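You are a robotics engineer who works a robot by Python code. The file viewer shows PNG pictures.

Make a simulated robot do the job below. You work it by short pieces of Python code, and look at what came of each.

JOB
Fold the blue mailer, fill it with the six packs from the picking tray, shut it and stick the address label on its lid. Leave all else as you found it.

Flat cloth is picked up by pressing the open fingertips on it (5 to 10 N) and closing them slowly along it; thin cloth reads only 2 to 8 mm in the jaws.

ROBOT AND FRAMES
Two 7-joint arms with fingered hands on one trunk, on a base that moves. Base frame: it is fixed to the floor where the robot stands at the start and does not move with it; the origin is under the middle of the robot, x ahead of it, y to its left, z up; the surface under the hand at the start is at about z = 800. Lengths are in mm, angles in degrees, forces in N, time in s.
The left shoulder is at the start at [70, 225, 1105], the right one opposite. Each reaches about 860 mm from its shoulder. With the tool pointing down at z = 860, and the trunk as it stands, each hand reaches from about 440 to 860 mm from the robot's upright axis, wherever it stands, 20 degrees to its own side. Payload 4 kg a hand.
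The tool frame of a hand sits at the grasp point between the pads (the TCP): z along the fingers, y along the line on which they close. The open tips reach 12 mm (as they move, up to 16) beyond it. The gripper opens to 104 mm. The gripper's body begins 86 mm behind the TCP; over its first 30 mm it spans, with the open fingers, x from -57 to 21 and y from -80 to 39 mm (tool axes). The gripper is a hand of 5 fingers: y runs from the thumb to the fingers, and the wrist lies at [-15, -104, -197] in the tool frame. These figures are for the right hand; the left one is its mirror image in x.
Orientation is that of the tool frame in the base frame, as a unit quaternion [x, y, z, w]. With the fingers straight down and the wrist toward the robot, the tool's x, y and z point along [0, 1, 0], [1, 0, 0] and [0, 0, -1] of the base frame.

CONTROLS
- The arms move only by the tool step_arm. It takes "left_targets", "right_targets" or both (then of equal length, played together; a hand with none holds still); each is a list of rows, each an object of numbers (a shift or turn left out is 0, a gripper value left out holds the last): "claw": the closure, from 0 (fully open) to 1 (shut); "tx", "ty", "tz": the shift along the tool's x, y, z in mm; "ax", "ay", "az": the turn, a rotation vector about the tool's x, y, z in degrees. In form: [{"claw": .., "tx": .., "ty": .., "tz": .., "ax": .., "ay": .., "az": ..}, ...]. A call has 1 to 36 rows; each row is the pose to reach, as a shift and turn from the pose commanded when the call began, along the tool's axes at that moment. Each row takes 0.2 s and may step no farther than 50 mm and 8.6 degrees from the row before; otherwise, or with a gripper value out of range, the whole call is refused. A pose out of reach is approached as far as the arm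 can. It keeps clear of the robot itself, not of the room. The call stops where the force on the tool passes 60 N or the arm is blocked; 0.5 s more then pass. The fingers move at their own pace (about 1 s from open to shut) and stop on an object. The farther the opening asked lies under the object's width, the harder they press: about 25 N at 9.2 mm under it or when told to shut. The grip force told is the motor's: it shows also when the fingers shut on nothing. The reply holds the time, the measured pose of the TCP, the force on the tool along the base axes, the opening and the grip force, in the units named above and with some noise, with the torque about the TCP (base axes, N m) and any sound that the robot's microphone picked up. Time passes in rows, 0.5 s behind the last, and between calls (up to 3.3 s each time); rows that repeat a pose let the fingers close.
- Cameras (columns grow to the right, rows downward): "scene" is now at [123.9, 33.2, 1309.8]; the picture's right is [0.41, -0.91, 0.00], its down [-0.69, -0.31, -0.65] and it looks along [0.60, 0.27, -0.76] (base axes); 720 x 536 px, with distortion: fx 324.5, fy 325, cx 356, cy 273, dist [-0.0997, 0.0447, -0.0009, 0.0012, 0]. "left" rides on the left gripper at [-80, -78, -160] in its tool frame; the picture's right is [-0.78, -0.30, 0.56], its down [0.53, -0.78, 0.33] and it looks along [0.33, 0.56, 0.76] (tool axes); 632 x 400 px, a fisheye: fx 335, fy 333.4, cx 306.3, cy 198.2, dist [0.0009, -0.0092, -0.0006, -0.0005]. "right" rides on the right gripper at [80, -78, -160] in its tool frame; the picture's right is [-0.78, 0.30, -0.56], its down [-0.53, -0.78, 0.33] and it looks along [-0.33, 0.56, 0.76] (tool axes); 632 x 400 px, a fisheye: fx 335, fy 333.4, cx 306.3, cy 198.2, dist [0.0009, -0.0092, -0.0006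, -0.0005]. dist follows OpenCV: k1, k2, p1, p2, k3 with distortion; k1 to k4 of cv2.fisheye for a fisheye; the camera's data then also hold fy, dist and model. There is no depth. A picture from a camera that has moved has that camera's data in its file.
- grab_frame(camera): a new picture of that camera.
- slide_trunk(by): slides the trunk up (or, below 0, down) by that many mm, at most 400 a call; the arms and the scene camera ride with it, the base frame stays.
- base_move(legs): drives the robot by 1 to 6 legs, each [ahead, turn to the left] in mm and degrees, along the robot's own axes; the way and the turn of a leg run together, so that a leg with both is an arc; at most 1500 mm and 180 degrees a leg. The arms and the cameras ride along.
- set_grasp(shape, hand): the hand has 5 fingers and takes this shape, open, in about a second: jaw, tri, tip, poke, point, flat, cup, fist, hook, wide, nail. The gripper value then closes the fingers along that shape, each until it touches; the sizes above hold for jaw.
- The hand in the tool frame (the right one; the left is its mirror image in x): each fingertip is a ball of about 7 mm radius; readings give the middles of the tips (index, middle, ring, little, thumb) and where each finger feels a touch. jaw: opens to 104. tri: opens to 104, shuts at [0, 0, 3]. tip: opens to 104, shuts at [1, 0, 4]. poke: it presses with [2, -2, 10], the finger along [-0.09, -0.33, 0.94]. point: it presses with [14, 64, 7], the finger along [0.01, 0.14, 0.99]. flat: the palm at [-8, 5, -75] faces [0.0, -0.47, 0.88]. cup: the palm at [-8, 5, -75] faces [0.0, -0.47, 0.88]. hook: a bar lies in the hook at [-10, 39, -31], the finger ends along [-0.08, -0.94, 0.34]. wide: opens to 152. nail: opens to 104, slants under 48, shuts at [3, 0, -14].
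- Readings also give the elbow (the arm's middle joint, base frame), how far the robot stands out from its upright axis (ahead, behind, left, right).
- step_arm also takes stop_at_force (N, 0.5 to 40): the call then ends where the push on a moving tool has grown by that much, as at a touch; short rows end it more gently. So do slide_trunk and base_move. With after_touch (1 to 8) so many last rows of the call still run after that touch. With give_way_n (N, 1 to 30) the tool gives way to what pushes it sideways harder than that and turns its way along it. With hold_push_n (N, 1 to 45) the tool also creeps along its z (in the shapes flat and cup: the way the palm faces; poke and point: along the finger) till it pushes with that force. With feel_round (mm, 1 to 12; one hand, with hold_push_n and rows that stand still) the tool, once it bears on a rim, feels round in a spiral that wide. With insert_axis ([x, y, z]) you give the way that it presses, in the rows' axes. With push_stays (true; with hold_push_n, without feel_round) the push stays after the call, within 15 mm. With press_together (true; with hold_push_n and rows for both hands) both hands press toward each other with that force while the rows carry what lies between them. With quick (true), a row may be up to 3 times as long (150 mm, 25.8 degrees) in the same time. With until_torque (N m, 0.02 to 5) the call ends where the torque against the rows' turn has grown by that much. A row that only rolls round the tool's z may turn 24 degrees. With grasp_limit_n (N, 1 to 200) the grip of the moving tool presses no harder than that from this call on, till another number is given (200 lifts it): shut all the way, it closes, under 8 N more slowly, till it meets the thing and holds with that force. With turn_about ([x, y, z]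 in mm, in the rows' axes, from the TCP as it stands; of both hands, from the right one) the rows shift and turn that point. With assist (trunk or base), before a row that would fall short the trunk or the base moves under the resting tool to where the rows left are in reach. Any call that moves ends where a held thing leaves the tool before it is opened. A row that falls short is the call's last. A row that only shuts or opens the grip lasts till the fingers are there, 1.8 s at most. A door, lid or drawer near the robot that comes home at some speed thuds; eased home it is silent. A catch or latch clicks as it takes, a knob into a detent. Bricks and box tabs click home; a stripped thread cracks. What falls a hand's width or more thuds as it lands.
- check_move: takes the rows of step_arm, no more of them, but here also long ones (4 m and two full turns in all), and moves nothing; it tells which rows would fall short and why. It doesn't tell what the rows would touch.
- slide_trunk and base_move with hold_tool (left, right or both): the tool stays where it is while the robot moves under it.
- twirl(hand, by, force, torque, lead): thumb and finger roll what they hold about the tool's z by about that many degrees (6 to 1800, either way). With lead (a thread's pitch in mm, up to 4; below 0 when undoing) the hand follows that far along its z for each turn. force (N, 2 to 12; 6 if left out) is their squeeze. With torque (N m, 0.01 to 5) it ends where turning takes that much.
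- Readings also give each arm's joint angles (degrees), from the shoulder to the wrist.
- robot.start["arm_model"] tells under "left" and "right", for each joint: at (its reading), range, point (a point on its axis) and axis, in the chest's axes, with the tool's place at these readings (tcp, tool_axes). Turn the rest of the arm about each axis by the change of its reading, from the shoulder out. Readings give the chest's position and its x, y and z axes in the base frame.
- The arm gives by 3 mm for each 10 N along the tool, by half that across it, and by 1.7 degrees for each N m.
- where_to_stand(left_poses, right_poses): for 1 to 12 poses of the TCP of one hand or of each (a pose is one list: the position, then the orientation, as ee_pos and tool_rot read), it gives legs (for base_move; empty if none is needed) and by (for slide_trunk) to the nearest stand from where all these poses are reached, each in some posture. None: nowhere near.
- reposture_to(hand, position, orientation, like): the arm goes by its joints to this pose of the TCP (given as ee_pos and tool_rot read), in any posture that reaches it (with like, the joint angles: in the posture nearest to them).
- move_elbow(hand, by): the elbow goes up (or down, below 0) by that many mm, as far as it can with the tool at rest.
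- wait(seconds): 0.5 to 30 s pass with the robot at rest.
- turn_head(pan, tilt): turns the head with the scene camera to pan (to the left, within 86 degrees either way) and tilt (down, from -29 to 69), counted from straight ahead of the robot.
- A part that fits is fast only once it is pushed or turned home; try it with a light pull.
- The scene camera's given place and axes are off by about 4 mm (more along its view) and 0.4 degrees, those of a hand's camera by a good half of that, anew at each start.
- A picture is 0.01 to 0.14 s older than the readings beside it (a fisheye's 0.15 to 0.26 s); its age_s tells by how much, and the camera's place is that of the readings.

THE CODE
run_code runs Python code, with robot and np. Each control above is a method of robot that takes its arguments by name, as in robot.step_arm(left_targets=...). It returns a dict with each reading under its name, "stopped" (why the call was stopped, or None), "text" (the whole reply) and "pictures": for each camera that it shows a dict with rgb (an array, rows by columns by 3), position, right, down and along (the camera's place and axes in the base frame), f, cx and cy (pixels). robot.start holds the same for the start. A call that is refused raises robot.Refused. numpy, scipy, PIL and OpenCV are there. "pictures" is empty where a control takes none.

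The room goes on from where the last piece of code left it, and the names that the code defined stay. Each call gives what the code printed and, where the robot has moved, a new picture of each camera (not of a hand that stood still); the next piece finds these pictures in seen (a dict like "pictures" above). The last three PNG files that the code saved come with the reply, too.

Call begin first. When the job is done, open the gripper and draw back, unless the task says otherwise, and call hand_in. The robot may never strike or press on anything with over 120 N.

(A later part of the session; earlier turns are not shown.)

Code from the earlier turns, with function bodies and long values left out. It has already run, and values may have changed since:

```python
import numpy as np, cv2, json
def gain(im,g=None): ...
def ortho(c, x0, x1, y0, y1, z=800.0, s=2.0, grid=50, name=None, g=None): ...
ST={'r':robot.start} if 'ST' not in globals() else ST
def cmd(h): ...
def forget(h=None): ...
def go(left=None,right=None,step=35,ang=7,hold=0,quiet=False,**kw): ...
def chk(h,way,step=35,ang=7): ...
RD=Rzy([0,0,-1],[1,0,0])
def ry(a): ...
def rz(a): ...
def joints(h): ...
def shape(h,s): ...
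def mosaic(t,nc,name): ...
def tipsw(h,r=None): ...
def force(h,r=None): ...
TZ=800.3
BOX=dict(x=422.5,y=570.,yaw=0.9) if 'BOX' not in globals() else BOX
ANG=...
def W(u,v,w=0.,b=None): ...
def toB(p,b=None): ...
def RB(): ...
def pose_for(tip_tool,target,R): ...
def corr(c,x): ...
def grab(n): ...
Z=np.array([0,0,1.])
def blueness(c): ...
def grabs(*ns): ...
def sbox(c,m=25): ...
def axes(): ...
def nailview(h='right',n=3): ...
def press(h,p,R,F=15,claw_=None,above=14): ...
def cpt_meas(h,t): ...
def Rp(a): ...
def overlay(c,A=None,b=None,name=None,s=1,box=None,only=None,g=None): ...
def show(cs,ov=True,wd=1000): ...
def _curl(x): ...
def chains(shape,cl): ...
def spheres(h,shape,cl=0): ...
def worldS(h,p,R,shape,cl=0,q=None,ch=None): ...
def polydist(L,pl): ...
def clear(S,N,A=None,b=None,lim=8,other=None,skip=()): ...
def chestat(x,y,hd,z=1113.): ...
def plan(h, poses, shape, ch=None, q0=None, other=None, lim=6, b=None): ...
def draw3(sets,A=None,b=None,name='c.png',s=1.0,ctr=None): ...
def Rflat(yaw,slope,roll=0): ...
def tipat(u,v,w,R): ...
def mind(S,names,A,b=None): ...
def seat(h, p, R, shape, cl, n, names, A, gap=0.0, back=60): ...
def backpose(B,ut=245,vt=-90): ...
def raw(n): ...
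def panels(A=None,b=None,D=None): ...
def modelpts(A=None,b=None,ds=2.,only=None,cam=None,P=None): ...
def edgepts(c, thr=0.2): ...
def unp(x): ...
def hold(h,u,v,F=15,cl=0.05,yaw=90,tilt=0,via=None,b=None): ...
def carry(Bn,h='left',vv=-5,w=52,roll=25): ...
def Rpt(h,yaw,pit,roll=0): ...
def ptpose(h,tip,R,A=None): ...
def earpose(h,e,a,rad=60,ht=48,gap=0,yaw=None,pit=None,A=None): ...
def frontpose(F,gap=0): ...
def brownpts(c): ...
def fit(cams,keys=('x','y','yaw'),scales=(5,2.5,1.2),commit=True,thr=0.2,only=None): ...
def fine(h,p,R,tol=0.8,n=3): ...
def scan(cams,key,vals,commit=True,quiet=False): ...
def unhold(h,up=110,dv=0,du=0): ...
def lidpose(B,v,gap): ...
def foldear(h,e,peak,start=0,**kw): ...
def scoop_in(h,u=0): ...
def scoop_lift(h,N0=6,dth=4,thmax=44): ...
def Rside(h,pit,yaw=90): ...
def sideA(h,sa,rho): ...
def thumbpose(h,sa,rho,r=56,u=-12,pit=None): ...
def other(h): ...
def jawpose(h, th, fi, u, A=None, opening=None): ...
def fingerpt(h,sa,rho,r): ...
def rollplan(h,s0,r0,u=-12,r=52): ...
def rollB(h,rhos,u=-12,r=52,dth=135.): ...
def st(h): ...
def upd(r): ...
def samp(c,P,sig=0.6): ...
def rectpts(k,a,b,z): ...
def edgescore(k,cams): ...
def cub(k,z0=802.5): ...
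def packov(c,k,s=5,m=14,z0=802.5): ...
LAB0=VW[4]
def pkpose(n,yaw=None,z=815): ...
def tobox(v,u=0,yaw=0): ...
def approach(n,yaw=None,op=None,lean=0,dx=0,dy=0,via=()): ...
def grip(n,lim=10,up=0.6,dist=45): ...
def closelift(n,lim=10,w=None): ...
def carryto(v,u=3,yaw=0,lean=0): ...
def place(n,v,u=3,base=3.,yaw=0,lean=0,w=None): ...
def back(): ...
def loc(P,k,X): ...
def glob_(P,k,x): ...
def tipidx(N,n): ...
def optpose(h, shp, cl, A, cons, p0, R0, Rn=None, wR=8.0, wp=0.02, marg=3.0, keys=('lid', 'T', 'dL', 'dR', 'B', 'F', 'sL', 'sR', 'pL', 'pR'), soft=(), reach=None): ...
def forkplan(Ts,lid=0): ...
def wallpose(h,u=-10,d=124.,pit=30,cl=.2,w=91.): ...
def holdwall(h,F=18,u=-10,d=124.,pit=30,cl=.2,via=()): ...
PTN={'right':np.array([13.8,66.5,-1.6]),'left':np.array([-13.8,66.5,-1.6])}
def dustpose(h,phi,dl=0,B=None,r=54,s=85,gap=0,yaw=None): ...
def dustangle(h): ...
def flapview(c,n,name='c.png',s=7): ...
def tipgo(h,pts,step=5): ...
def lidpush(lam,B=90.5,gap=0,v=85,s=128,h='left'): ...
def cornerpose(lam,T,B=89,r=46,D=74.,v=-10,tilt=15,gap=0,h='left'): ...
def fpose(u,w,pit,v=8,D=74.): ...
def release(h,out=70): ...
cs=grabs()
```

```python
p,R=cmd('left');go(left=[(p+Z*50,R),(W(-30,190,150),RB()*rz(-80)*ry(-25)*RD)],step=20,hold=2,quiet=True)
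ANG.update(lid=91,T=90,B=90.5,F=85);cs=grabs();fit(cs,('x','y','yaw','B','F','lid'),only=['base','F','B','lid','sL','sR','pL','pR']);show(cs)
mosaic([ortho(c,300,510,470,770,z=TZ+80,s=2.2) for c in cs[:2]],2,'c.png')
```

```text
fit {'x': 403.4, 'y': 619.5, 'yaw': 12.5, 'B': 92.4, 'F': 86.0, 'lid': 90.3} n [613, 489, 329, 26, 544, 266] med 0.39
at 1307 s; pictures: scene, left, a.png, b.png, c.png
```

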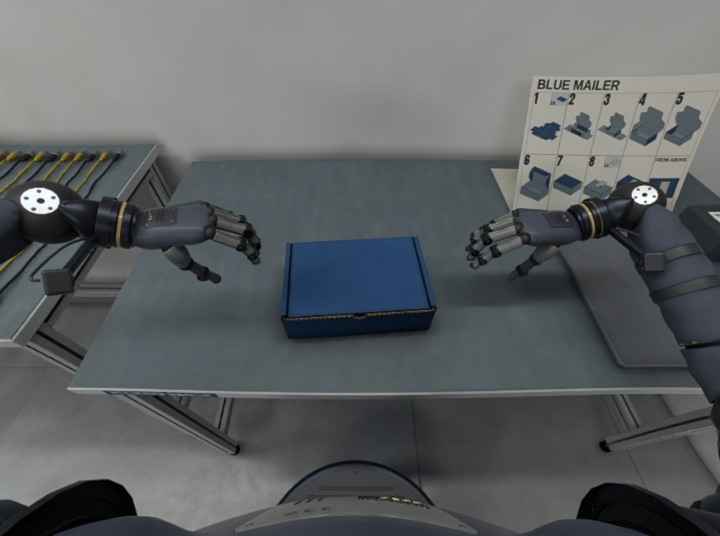

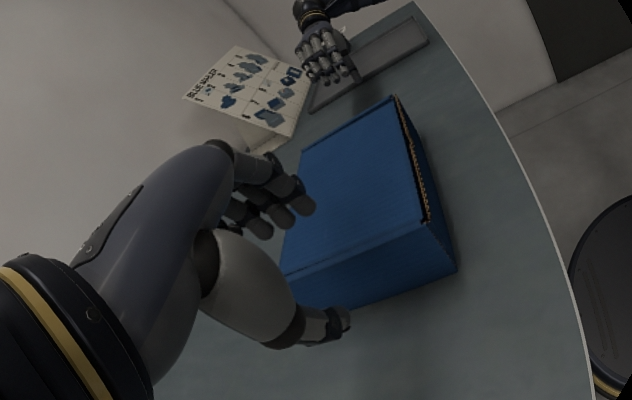

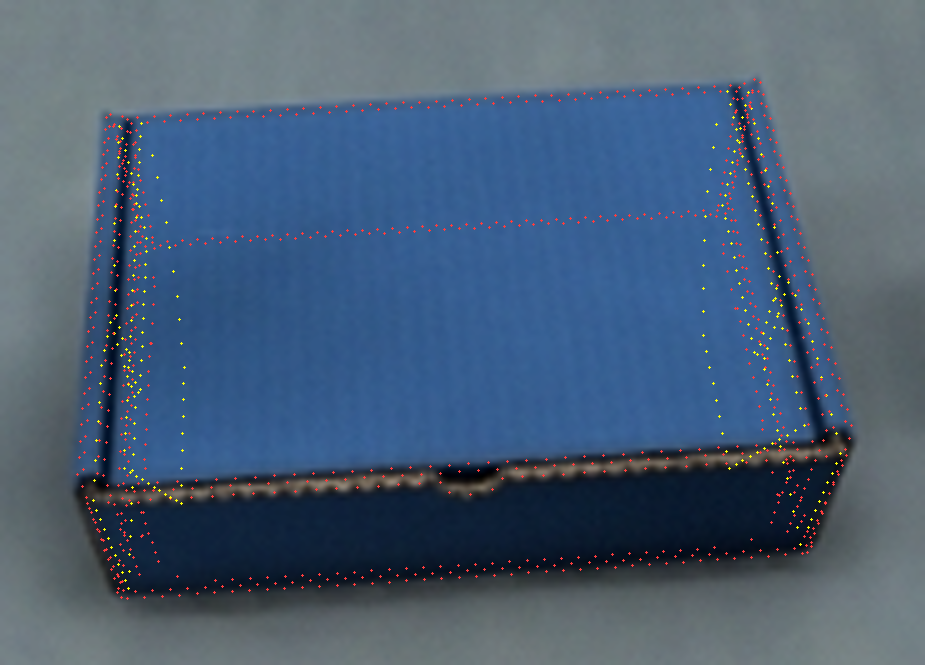

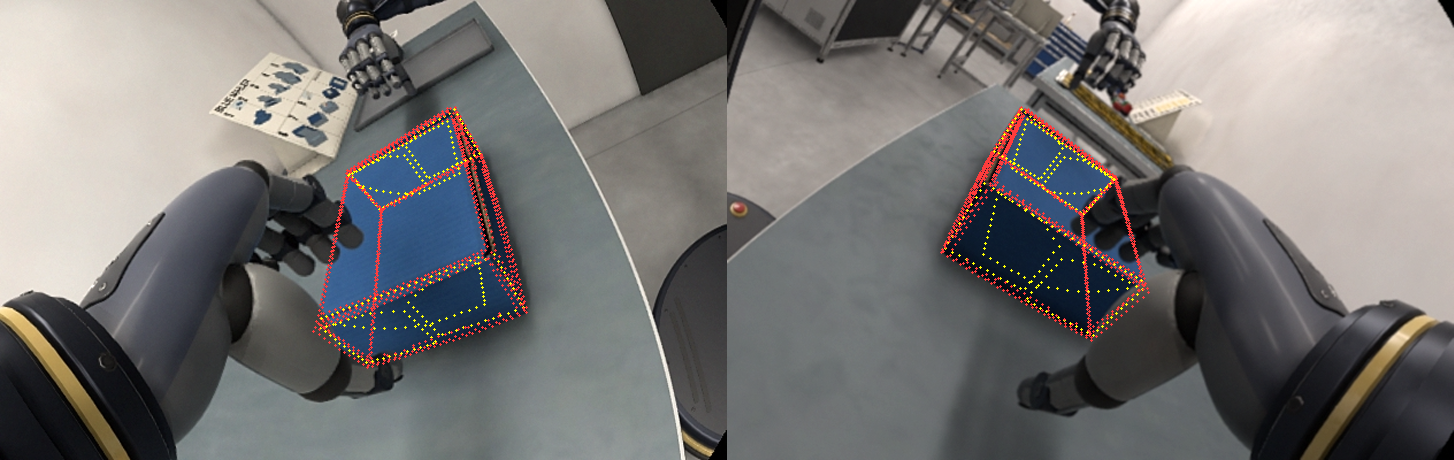

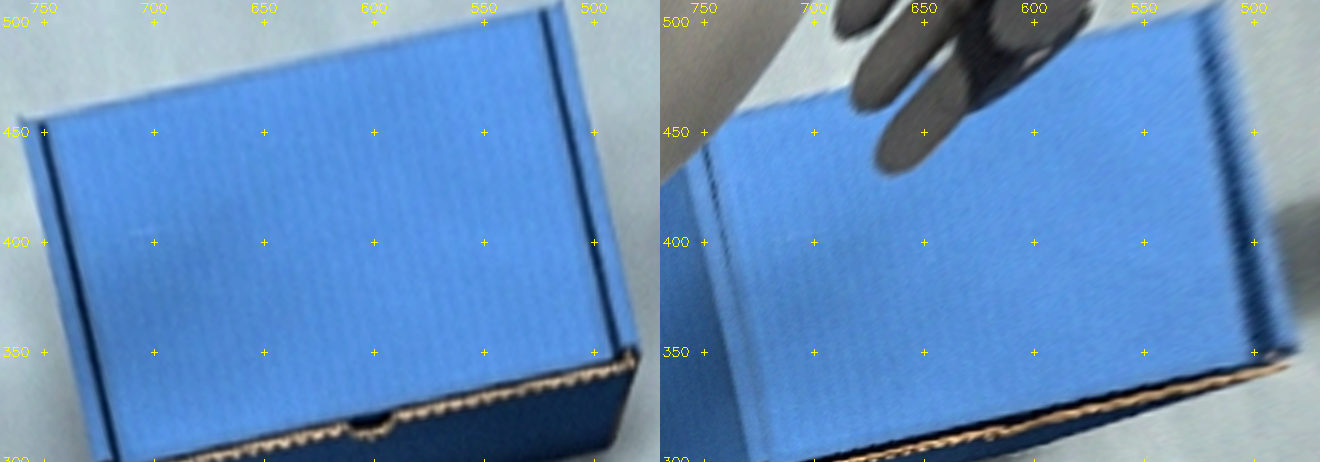

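```python
def tpose(u,w,pit=26,v=30,D=74.):
    return fpose(u+D*np.cos(np.radians(pit)),w+D*np.sin(np.radians(pit)),pit,v,D)
way=[(W(-40,110,170),RB()*rz(-35)*RD),tpose(-108,115),tpose(-106,63)]
t=chk('left',way+[tpose(-88,63)]);print(t[:40]);plan('left',[(*w_,.43) for w_ in way+[tpose(-91,63)]],'jaw',lim=6)
if 'every row' in t:
    go(left=way[:2],step=25,quiet=True);go(left=way[2:],step=12,hold=3,quiet=True);st('left')
    for i in range(9):
        u0=toB(tipsw('left'))[4][0];p,R=cmd('left');go(left=[(p+axes()[0]*(5 if u0<-102 else 2),R)],step=2,hold=3,quiet=True);st('left')
        if toB(tipsw('left'))[4][0]>-90.3 or force('left')[0]<-3: break
```

```text
left hand would fall short: row 2 (row 2
[341, 718, 970] [104, 53, -94, 135, 70, -67, 57]  
[323, 632, 935] [107, 6, -114, 141, 43, -112, 139]  
[325, 633, 883] [101, 3, -122, 137, 35, -112, 143]  
[339, 636, 883] [102, 5, -123, 136, 34, -109, 141]  F:thb3=-4 lid:thb3=6 T:thb3=2
at 1307 s; pictures: scene
```

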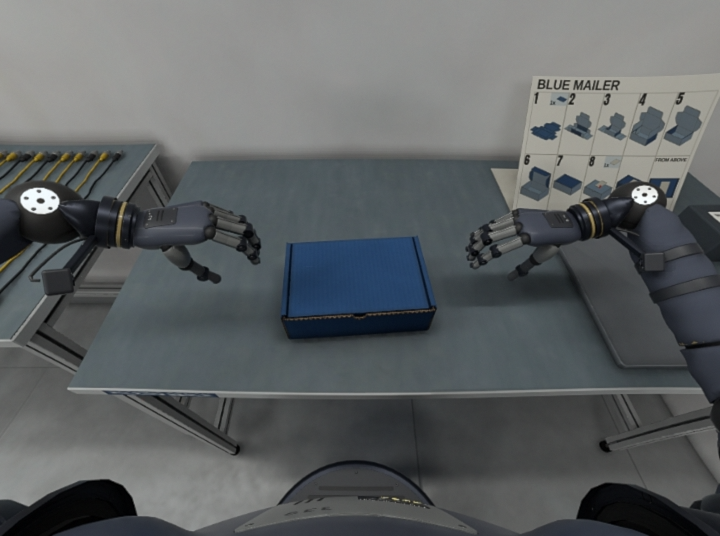

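```python
shape('left','point');R=Rpt('left',55,48)
pp=lambda u,v,w:(pose_for(PTN['left'],W(u,v,w),R),R)
way=[pp(-110,130,130),pp(-112,25,110),pp(-108,25,62)]
t=chk('left',way+[pp(-88,25,62)]);print(t[:40]);plan('left',way+[pp(-91,25,62)],'point',lim=8,other=other('left'))
if 'every row' in t:
    go(left=way[:2],step=25,quiet=True);go(left=way[2:],step=12,hold=3,quiet=True);st('left')
    for i in range(10):
        u0=toB(tipsw('left'))[0][0];p,R_=cmd('left');go(left=[(p+axes()[0]*(5 if u0<-102 else 2),R_)],step=2,hold=3,quiet=True);st('left')
        if toB(tipsw('left'))[0][0]>-90.3 or force('left')[0]<-3: break
```

```text
every row is in reach
left fingertips at
[245, 762, 880] [110, 108, -144, 141, 161, -14, -105] ERR 40 
[266, 659, 860] [69, 64, -127, 141, 110, 44, -61]  
[270, 660, 812] [64, 59, -128, 132, 102, 47, -55]  F:lit1=7 F:lit2=7
[287, 664, 812] [66, 59, -127, 131, 103, 45, -53]  F:idx2=4 F:idx3=-3 F:lit1=-8 F:lit2=-8 F:lit3=0 F:mid1=4 F:mid2=4 F:rng1=-6 F:rng2=-6 F:rng3=7 lid:idx3=8 lid:lit1=3 lid:lit2=5 lid:rng1=8 T:idx3=3 T:lit1=-4 T:lit2=-4 T:rng1=0 T:rng2=0 eFL:lit1=-2 eFL:lit2=2 eFL:lit3=2 sL:lit1=3 sL:lit2=5 sL:lit3=5 pL:lit1=6 iL:lit1=4 iL:lit2=5
[-110.9   26.3   58.6 -143.1  113.4   46.  -137.9   58.    54. ] F [ 0.2 -0.3 -0.2] touch [] w 0.2 g 0.0 None []
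[-105.    23.5   59.5 -136.9  110.6   46.9 -131.8   55.1   54.9] F [-0.1  0.2  0.2] touch [] w 0.2 g 0.0 None []
[-100.9   25.9   62.2 -133.1  112.9   49.6 -127.8   57.5   57.6] F [-0.8 -0.2 -0. ] touch [] w 0.2 g 0.2 None []
[ -98.5   25.    60.4 -130.7  112.1   47.8 -125.4   56.7   55.8] F [-1.  -0.1  0. ] touch [3] w 0.2 g 0.1 None []
[ -97.1   26.4   58.6 -129.3  113.4   46.  -124.    58.    54. ] F [-0.8  0.1 -0.1] touch [3] w 0.2 g 0.0 None []
[ -95.5   25.    61.3 -128.   111.9   48.7 -122.5   56.5   56.6] F [-1.  -0.8  0.2] touch [3] w 0.2 g 0.1 None []
[ -91.5   24.8   59.  -123.7  111.9   46.5 -118.4   56.5   54.4] F [-1.1  0.2  0.3] touch [3] w 0.2 g 0.1 None []
[ -91.2   24.5   60.6 -123.4  111.5   48.1 -118.2   56.1   56. ] F [-0.9  0.1  0.1] touch [3] w 0.2 g 0.1 None []
[ -88.8   25.1   60.6 -120.9  112.2   48.  -115.7   56.7   56. ] F [-1.1  0.  -0.1] touch [] w 0.2 g 0.1 None []
at 1324 s; pictures: scene, left
```

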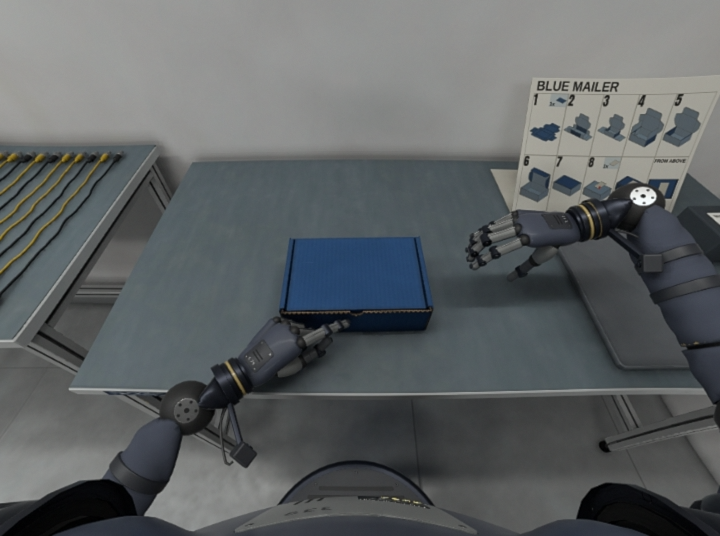

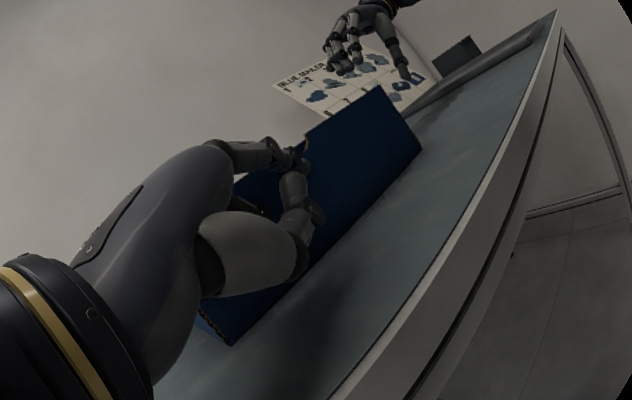

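```python
U,V=axes();p,R=cmd('left');go(left=[(p-U*18,R),(p-U*22+Z*20,R)],step=6,hold=2,quiet=True);print(joints('left'))
BOX.update(x=408,y=621,yaw=9.5);cs=grabs();fit(cs,('x','y','yaw','B','F','lid'),scales=(8,5,2.5,1.2),only=['base','F','B','lid','sL','sR','pL','pR']);show(cs)
R=Rpt('left',35,35);pp=lambda u,v,w:(pose_for(PTN['left'],W(u,v,w),R),R)
way=[pp(-112,25,80),pp(-108,25,62),pp(-90,25,62)];plan('left',way,'point',lim=10);print(chk('left',way)[:300])
```

```text
[-28.2  28.6 -12.9 136.2  72.7 -26.  -53.8]
fit {'x': 411.2, 'y': 621.7, 'yaw': 9.1, 'B': 89.8, 'F': 84.8, 'lid': 95.6} n [602, 201, 279, 21, 100, 223] med 0.31
[255, 664, 841] [-40, -13, -2, 141, 52, -50, -63] ERR 33 
[258, 665, 823] [-40, -20, 0, 141, 50, -56, -67] ERR 19 
[276, 668, 823] [-35, -20, 0, 141, 44, -58, -62] ERR 12 F:idx2=5 F:idx3=-5 lid:idx3=8 T:idx3=6
left hand would fall short: row 1, 2 (row 1: joint 4 at its end (1 is at the shoulder); short by 9.0 mm and 10.0 degrees; the last pose is in reach with the trunk moved by 50.0 mm; with assist the robot looks for a place from which the rows are in reach)
left fingertips at the last pose, as now bent
at 1326 s; pictures: scene, left, a.png, b.png
```

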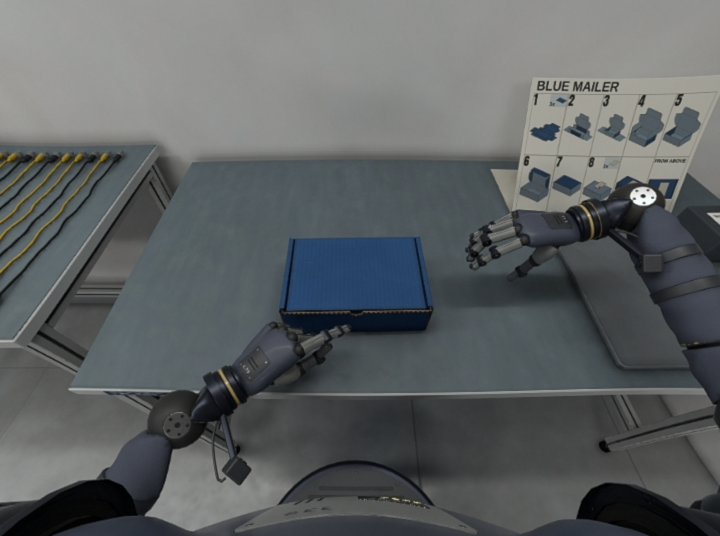

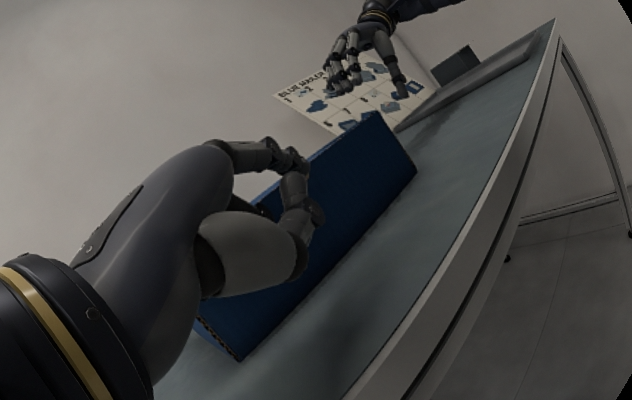

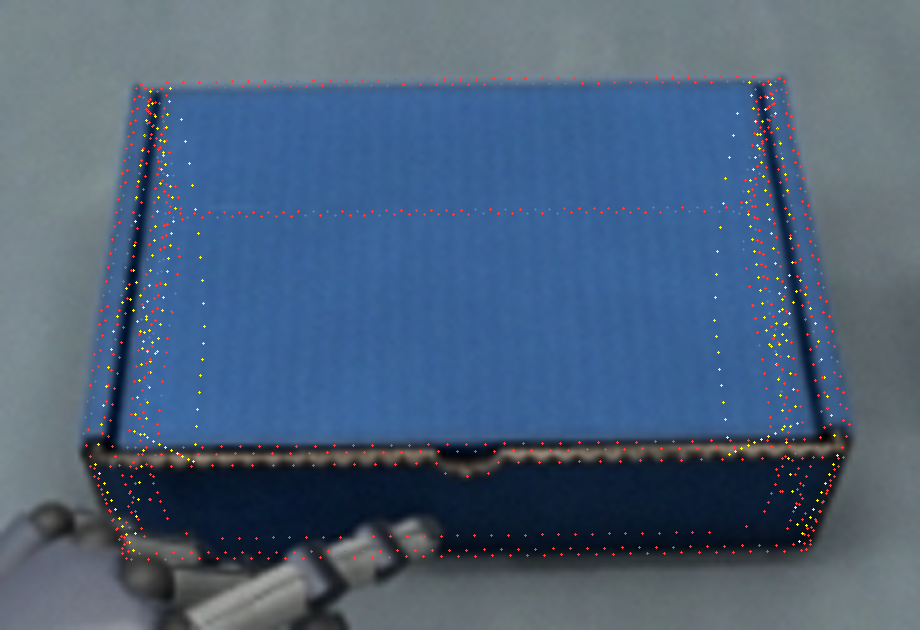

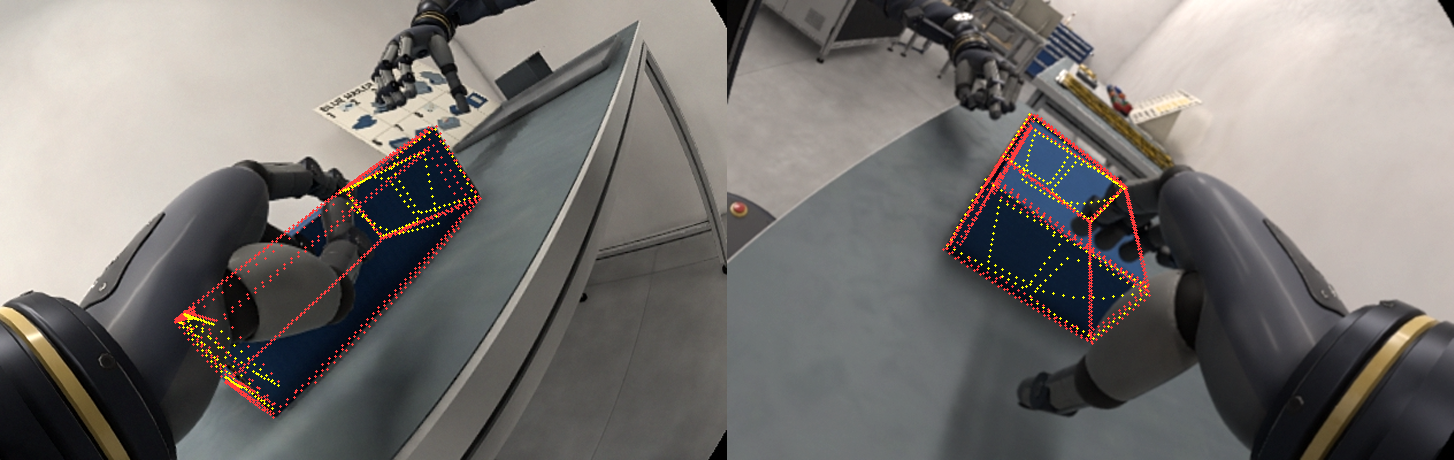

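```python
p,R=cmd('left');Rp=RB()*rz(-75)*RD
way=[(p+Z*70+V*10,R),(W(-100,110,190),RB()*rz(-70)*ry(-20)*RD),(W(-105,40,150),Rp)]
t=chk('left',way);print(t[:200]);plan('left',way,'point',lim=10)
if 'every row' in t:
    go(left=way,step=25,hold=1,quiet=True);shape('left','poke');print(ST['r']['left_fingertips'],joints('left'))
    pk=np.array(ST['r']['left_fingertips'][0]);pq=lambda u,v,w:(pose_for(pk,W(u,v,w),Rp),Rp)
    plan('left',[pq(-106,35,120),pq(-106,35,66),pq(-91,35,66)],'poke',lim=10)
    Rh=Rside('right',20);ph=pose_for([-2.5,49,3.5],W(10,-60,86),Rh)
    plan('right',[(ph+Z*40,Rh,.2),(ph,Rh,.2)],'jaw',lim=8,other=worldS('left',*pq(-91,35,66),'poke',0,joints('left')))
```

```text
left hand would fall short: row 1, 2, 3 (row 1: joint 4 at its end (1 is at the shoulder); short by 22.0 mm and 0.0 degrees; another posture of the arm reaches the last pose; with assist the robot loo
[268, 670, 902] [-25, 24, -3, 141, 78, -38, -50] ERR 19 
[295, 715, 990] [30, 43, -11, 138, 85, -80, -6]  
[301, 645, 950] [48, 26, -37, 131, 71, -98, 5]
at 1326 s; pictures: scene
```

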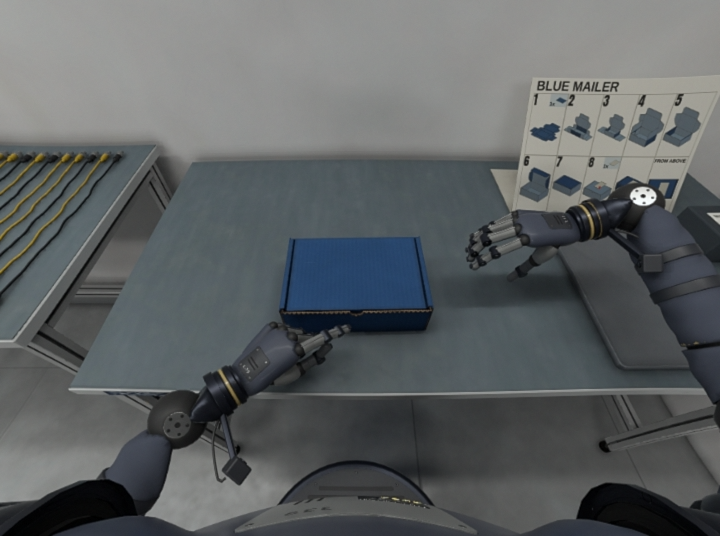

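```python
upd(robot.slide_trunk(by=110));forget()
p,R=cmd('left');U,V=axes();print(toB(p),toB(tipsw('left')).min(0))
way=[(p+U*70+Z*25,R),(W(-40,120,230),RB()*rz(-80)*ry(-20)*RD),(W(-90,60,200),Rp)]
t=chk('left',way);print(t[:200]);plan('left',way,'point',lim=10)
```

```text
[-134.    59.9  143.7] [-155.6   17.8  177.3]
every row is in reach
left fingertips at the last pose, as now bent (base frame): [[325.0, 604.0, 1000.0], [318.0, 678.0, 1057.0], [331.0, 686.0, 1063.0], [342.0, 690.0, 1067.0], [309.0, 631.0, 1027.0
[339, 671, 969] [-13, 25, -12, 131, 67, -36, -42]  
[353, 734, 1030] [27, 39, -16, 119, 90, -79, -33]  
[313, 667, 1000] [37, 29, -35, 129, 65, -94, -6]
at 1328 s; pictures: scene, right, left
```

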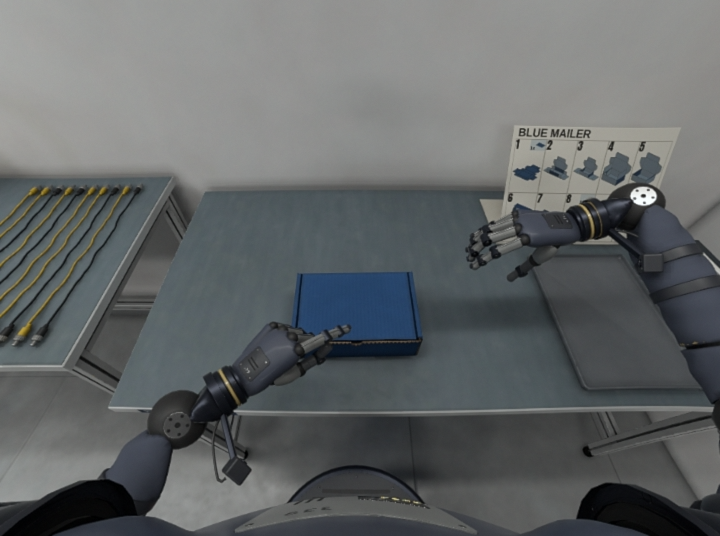

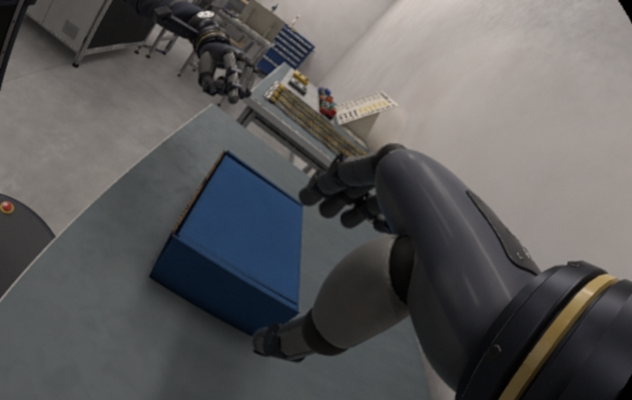

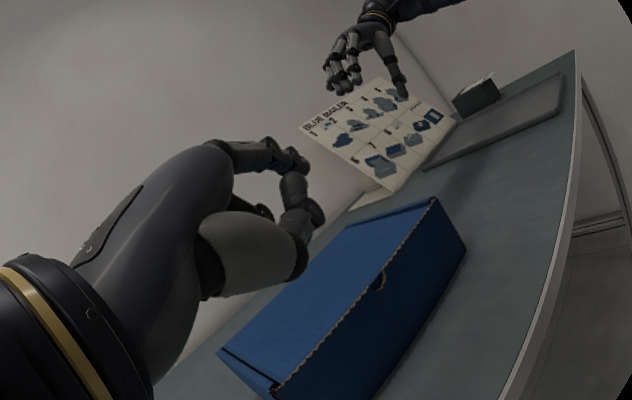

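```python
go(left=way,step=25,hold=1,quiet=True);shape('left','poke');print(ST['r']['left_fingertips'],joints('left'))
cs=grabs();fit(cs,('x','y','yaw','B','F','lid'),only=['base','F','B','lid','sL','sR','pL','pR']);show(cs)
pk=np.array(ST['r']['left_fingertips'][0]);pq=lambda u,v,w:(pose_for(pk,W(u,v,w),Rp),Rp)
LW=[pq(-106,45,120),pq(-106,45,66),pq(-91,45,66)]
plan('left',LW,'poke',lim=10);print(chk('left',LW)[:60])
Rh=Rside('right',20);ph=pose_for([-2.5,49,3.5],W(20,-40,86),Rh)
plan('right',[(ph+Z*40,Rh,.2),(ph,Rh,.2)],'jaw',lim=8,other=worldS('left',*pq(-91,45,66),'poke',0))
```

```text
[[-3.1, 4.1, 3.8], [9.4, -3.7, -41.5], [25.5, -7.1, -49.9], [38.3, -8.1, -57.5], [-11.2, 1.9, -39.3]] [ 39.7  32.7 -38.3 128.8  67.2 -89.5  -4.4]
fit {'x': 410.1, 'y': 623.2, 'yaw': 9.1, 'B': 90.0, 'F': 86.1, 'lid': 95.1} n [615, 562, 367, 987, 246] med 0.36
[299, 656, 924] [30, 34, -44, 127, 57, -80, -10]  
[299, 656, 870] [24, 35, -46, 123, 53, -73, -15]  
[314, 658, 870] [26, 34, -46, 120, 55, -73, -16]  F:idx2=-3 F:idx3=-3 lid:idx3=9 T:idx3=7
every row is in reach
left fingertips at the last pose, as n
[441, 540, 913] [36, 32, -35, 90, 95, -74, -63]  sR:thb3=7 pR:thb3=6
[441, 540, 873] [33, 31, -36, 86, 94, -72, -68]  lid:idx3=3 lid:mid3=1 lid:rng3=4 eBR:thb2=6 eBR:thb3=0 sR:thb2=2 sR:thb3=-3 pR:thb2=4 pR:thb3=5 iR:thb3=3
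at 1332 s; pictures: scene, left, a.png, b.png
```

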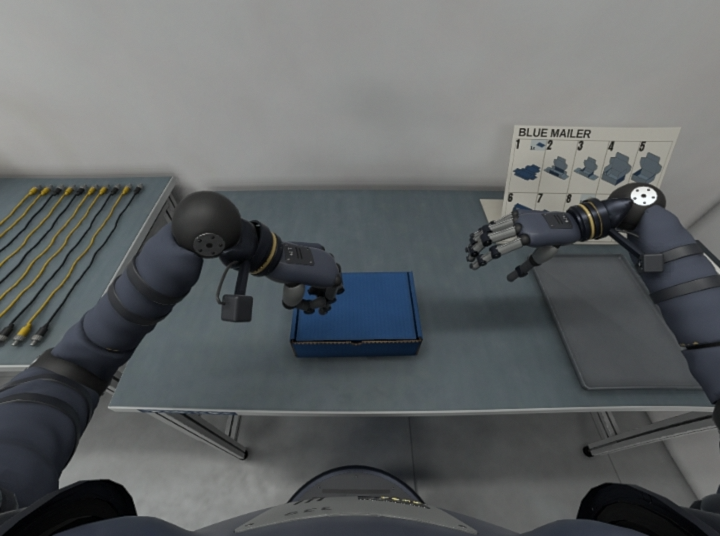

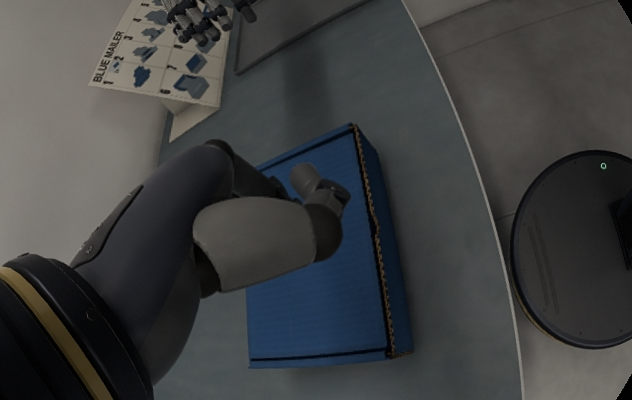

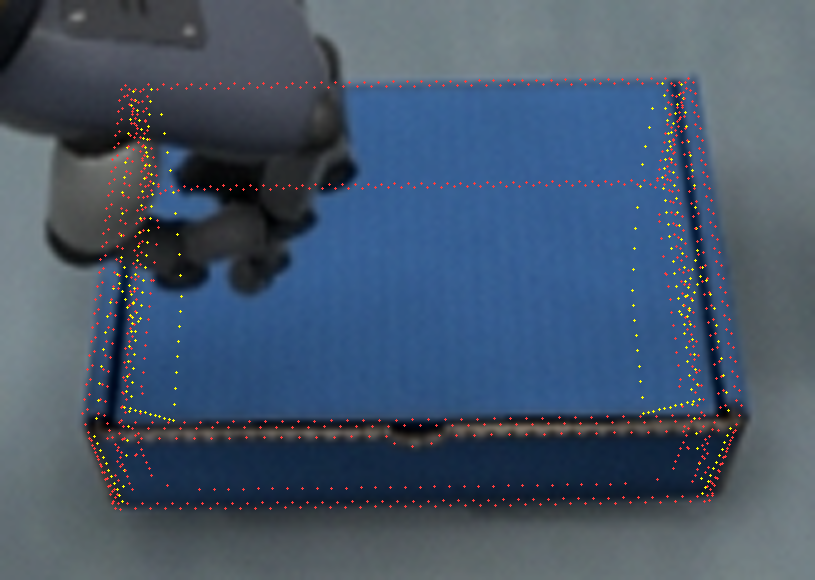

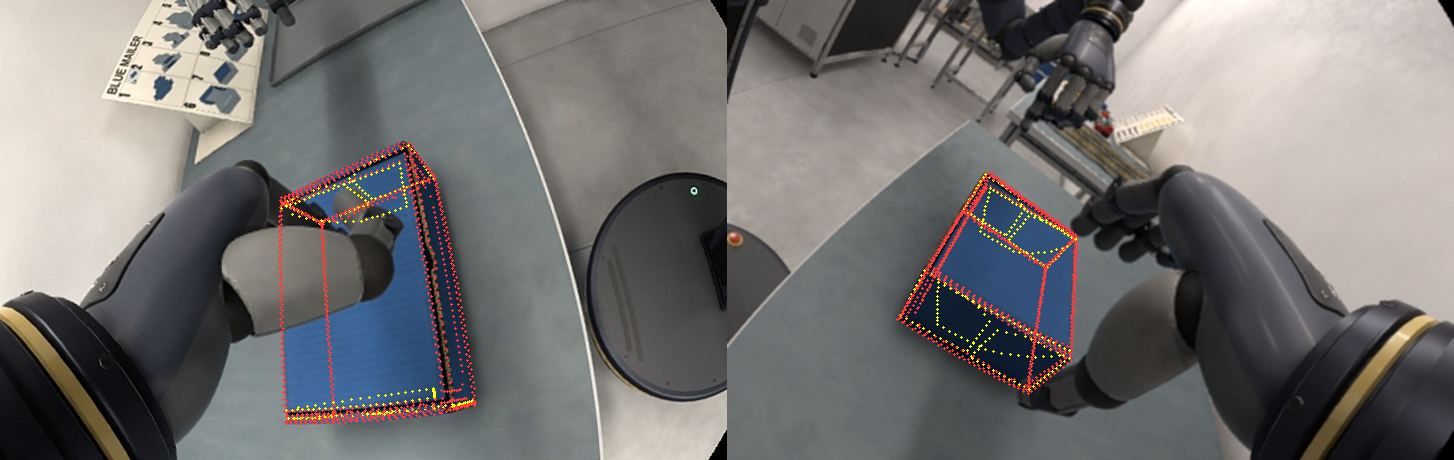

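```python
Rh=Rside('right',0);ph=W(20,-45,91)
plan('right',[(ph+Z*30,Rh,.45),(ph+Z*3,Rh,.45)],'jaw',lim=3,other=worldS('left',*pq(-91,45,66),'poke',0))
go(left=[LW[0]],step=25,quiet=True)
go(right=[(ph+Z*60,Rh,.45),(ph+Z*10,Rh,.45)],step=25,hold=2,quiet=True)
r=go(right=[(ph-Z*8,Rh)],step=2.5,stop_at_force=2,quiet=True)
r=go(right=[cmd('right')],hold=5,hold_push_n=10,push_stays=True,quiet=True);st('right')
go(left=[LW[1]],step=10,hold=3,quiet=True);st('left')
for i in range(10):
    u0=toB(tipsw('left'))[0][0];p,R_=cmd('left');go(left=[(p+axes()[0]*(4 if u0<-101 else 2),R_)],step=2,hold=3,quiet=True);st('left')
    if toB(tipsw('left'))[0][0]>-90.0 or force('left')[0]<-3.2: break
cs=grabs();fit(cs,('x','y','yaw','B','F'),only=['base','F','B','lid','sL','sR','pL','pR']);show(cs,ov=False)
```

```text
[437, 582, 921] [46, 24, -45, 93, 75, -83, -43]  
[437, 582, 894] [44, 24, -46, 91, 74, -80, -46]  
t=1338.3 stopped=stopped in row 7 (right hand): the force on the tool changed by as much as was asked; the commanded pose now lies on the row's line, as far along as the tool got
  right p=[436.3 581.5 890.3] F=[ 1.3 -0.4  0.5] w=57.1 g=0.0
  | right_touch: [-, [-14.7, 34.4, 12.1], -, -, -]
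  | right joints allow a turn about the tool's z of: [130.0, -140.0]
  | stopped in row 7 (right hand): the force on the tool changed by as much as was asked; the commanded pose now lies on the row's line, as far along as the tool got
[ 11.8  -8.8  85.3  29.7  -8.   86.1  18.5 -80.7  86.4] F [-0.7 -0.4  8.2] touch [0, 1, 4] w 56.6 g 0.0 None []
[-107.7   47.    68.7  -97.3   54.6  118.6 -111.7   49.9  112.2] F [-0.2 -0.1  0.2] touch [] w 0.2 g 0.1 None []
[-103.    48.4   66.5  -92.5   56.   116.4 -106.9   51.3  110.1] F [-0.   0.1  0. ] touch [] w 0.2 g 0.1 None []
[ -98.7   47.9   67.6  -88.2   55.5  117.5 -102.7   50.8  111.2] F [-0.1 -0.1  0.1] touch [] w 0.2 g 0.1 None []
[ -97.8   48.2   68.3  -87.3   55.8  118.2 -101.7   51.1  111.9] F [ 0.4 -0.   0.2] touch [] w 0.2 g 0.0 None []
[-94.9  47.9  67.5 -84.4  55.5 117.4 -98.8  50.8 111.1] F [-0.8  0.   0. ] touch [] w 0.2 g 0.2 None []
[-92.2  45.9  67.6 -84.3  53.6 117.6 -98.7  49.  111.3] F [-2.4 -1.2 -0.8] touch [0] w 0.2 g 0.0 None []
[-91.1  48.1  66.8 -82.6  54.6 116.9 -97.   49.9 110.5] F [-2.3 -0.9  0.2] touch [0] w 0.2 g 0.0 None []
[-89.2  48.7  67.7 -79.5  54.6 117.2 -94.3  51.1 111.1] F [-2.2 -0.7  0.4] touch [0] w 0.2 g 0.1 None []
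fit {'x': 404.4, 'y': 619.4, 'yaw': 9.1, 'B': 87.5, 'F': 84.4} n [562, 209, 365, 20, 745, 1044] med 0.51
at 1350 s; pictures: scene, right, left, a.png, b.png
```

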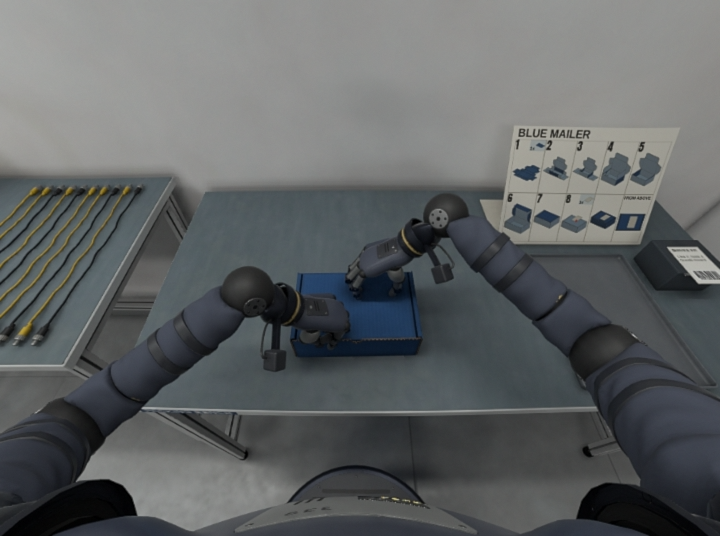

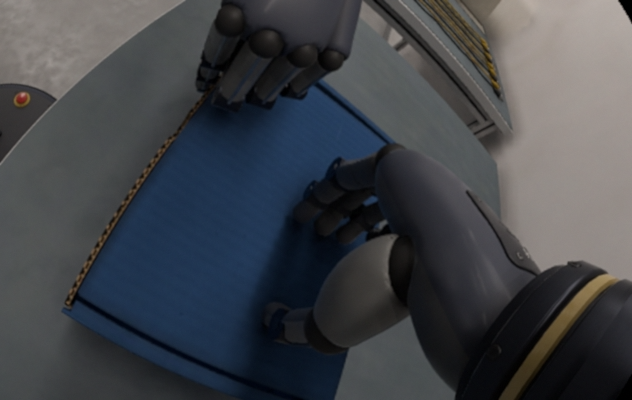

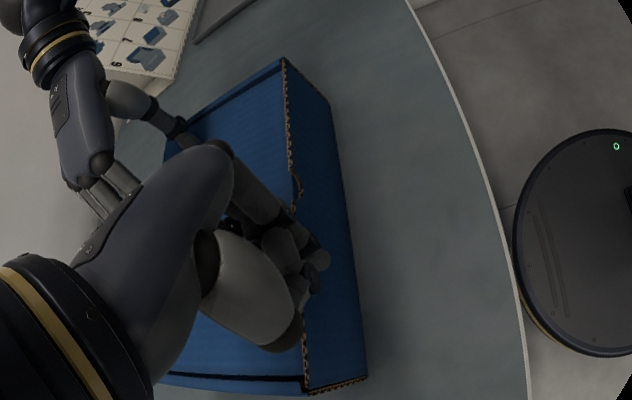

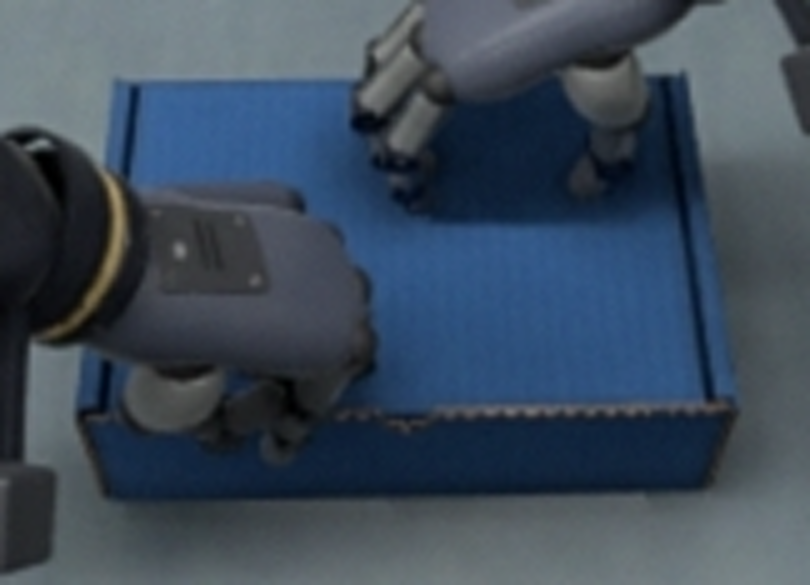

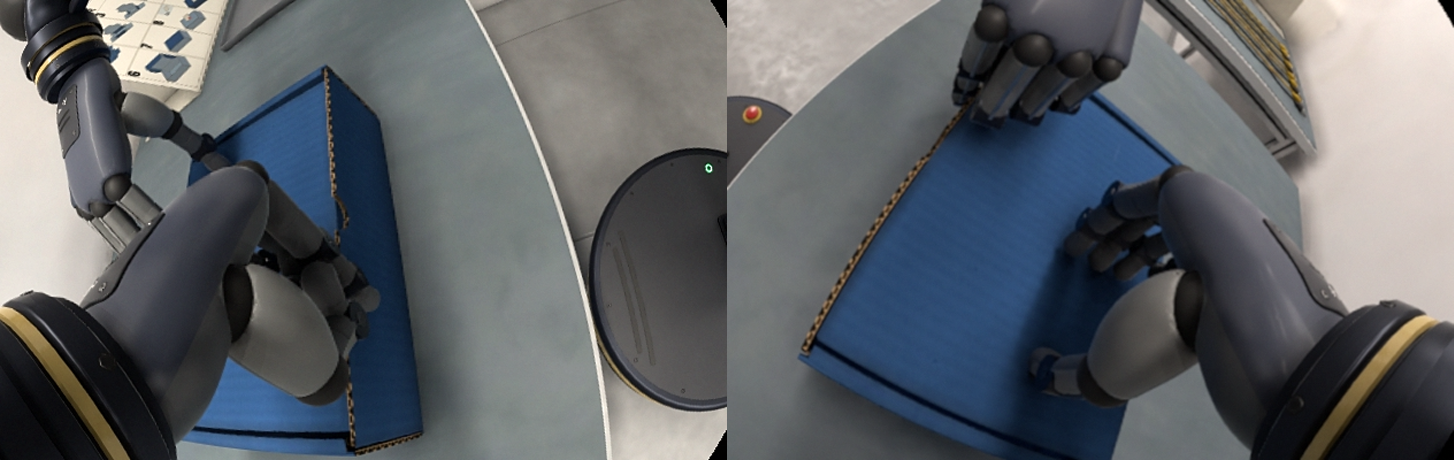

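```python
BOX.update(x=410.5,y=623,yaw=9.1);ANG.update(B=90,F=89,lid=93);U,V=axes()
p,R=cmd('left');go(left=[(p-U*14,R),(p-U*18+Z*60,R),(W(-30,230,190),RB()*rz(-80)*ry(-20)*RD)],step=15,quiet=True)
forget('right');p,R=cmd('right');go(right=[(p+Z*35,R)],step=4,hold=2,quiet=True);forget('right')
go(right=[(W(-10,-200,190),Rside('right',15))],step=25,hold=2,quiet=True)
cs=grabs();fit(cs,('x','y','yaw','B','F','lid'),only=['base','F','B','lid','sL','sR','pL','pR']);show(cs,ov=False)
```

```text
t=1355.7 stopped=stopped in row 4 (right hand): the held thing left the tool; the commanded pose is now the measured one
  right p=[436.2 583.2 890.3] F=[-0.7  1.2 -0.2] w=56.4 g=0.1
  | right joints allow a turn about the tool's z of: [130.0, -140.0]
  | stopped in row 4 (right hand): the held thing left the tool; the commanded pose is now the measured one
fit {'x': 411.0, 'y': 623.2, 'yaw': 9.4, 'B': 91.6, 'F': 88.8, 'lid': 89.7} n [640, 548, 435, 69, 163] med 0.30
at 1358 s; pictures: scene, right, left, a.png, b.png
```

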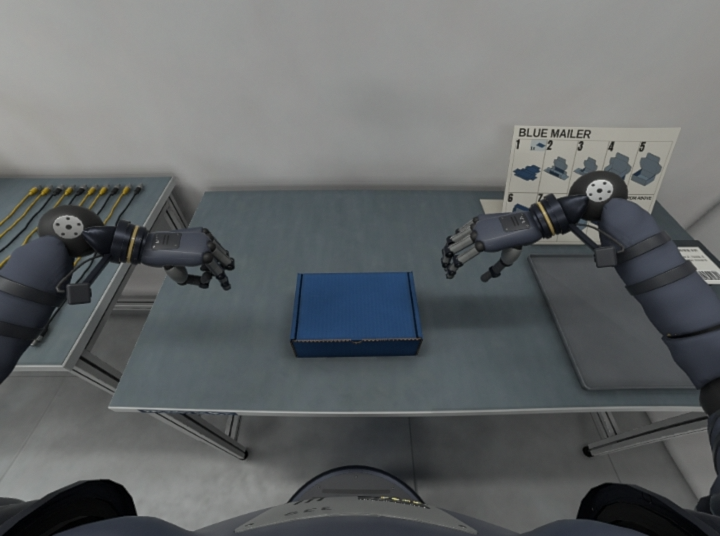

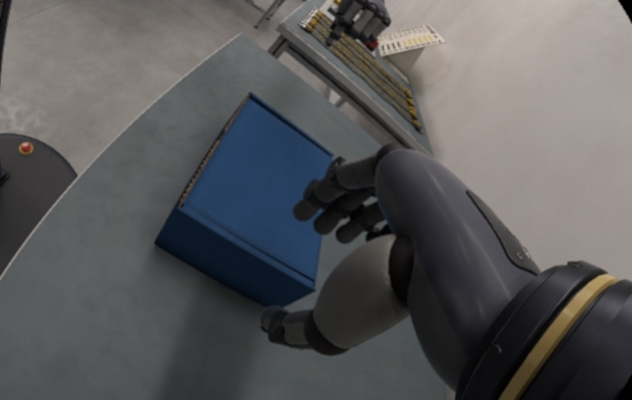

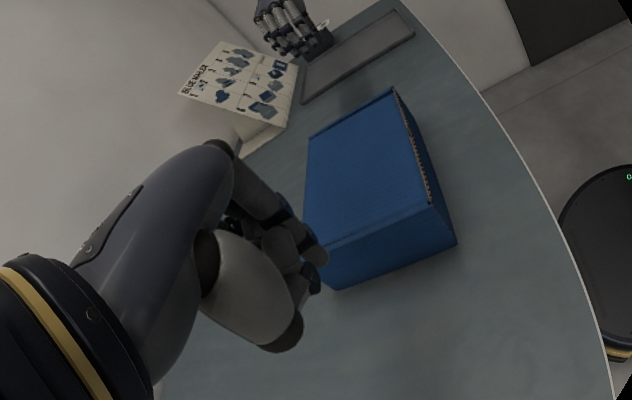

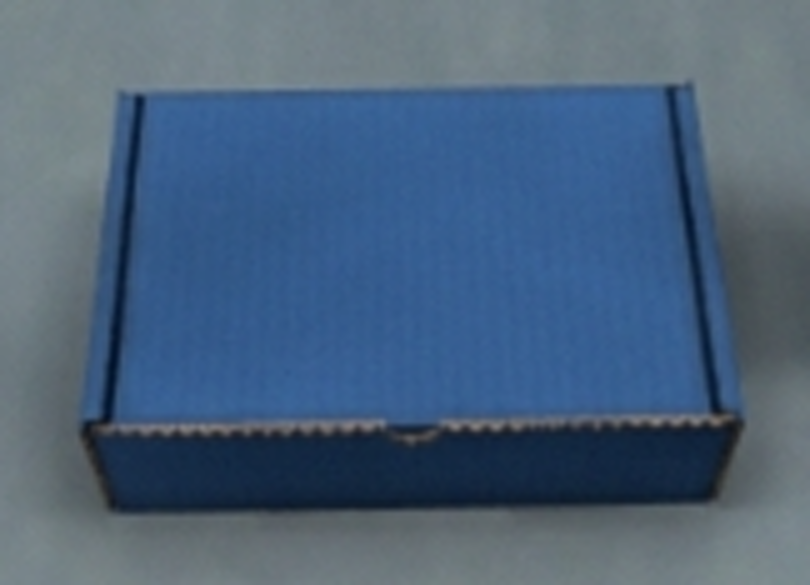

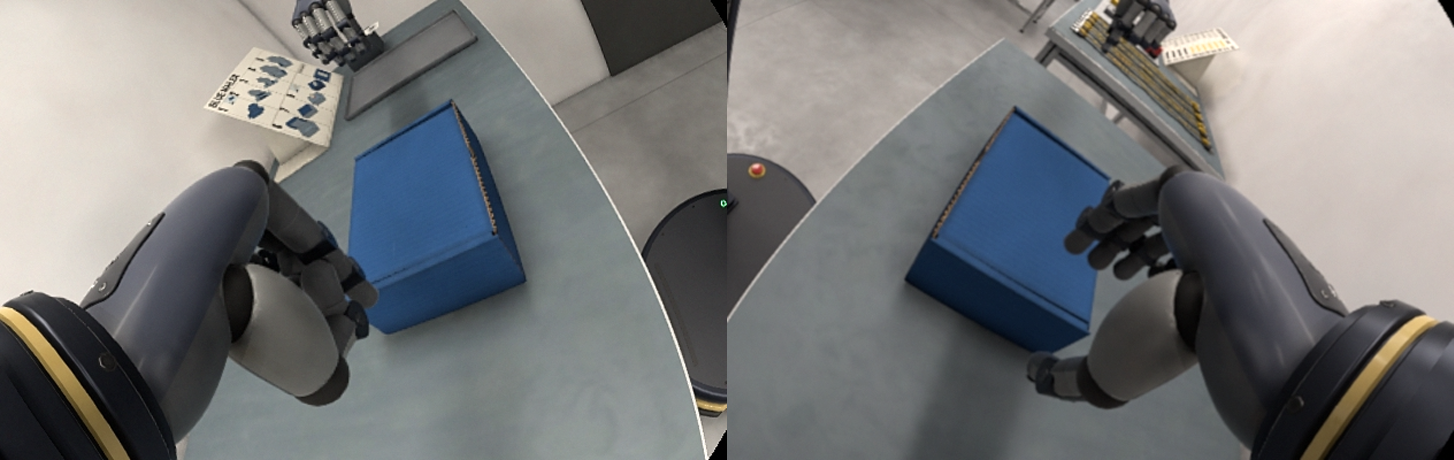

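```python
forget();upd(robot.turn_head(pan=-55,tilt=42))
way=[(np.array([440,250,1010.]),rz(45)*RD,.3),(np.array([460,0,1000.]),rz(-10)*RD,.3),(np.array([480,-190,990.]),rz(-30)*ry(-15)*RD,.3)]
t=chk('right',way);print(t[:200])
LV=[LAB0]
if 'every row' in t:
    go(right=way,step=30,hold=3,quiet=True);LV.append(grab('right'));LV.append(grab('scene'))
    mosaic([cv2.resize(gain(c['rgb']),None,fx=1.2,fy=1.2,interpolation=cv2.INTER_CUBIC)[:480,:758] for c in LV[1:]],2,'a.png')
```

```text
every row is in reach
right fingertips at the last pose, as now bent (base frame): [[517.0, -202.0, 997.0], [508.0, -217.0, 997.0], [500.0, -231.0, 1000.0], [491.0, -244.0, 1013.0], [453.0, -173.0, 97
at 1365 s; pictures: scene, right, a.png
```

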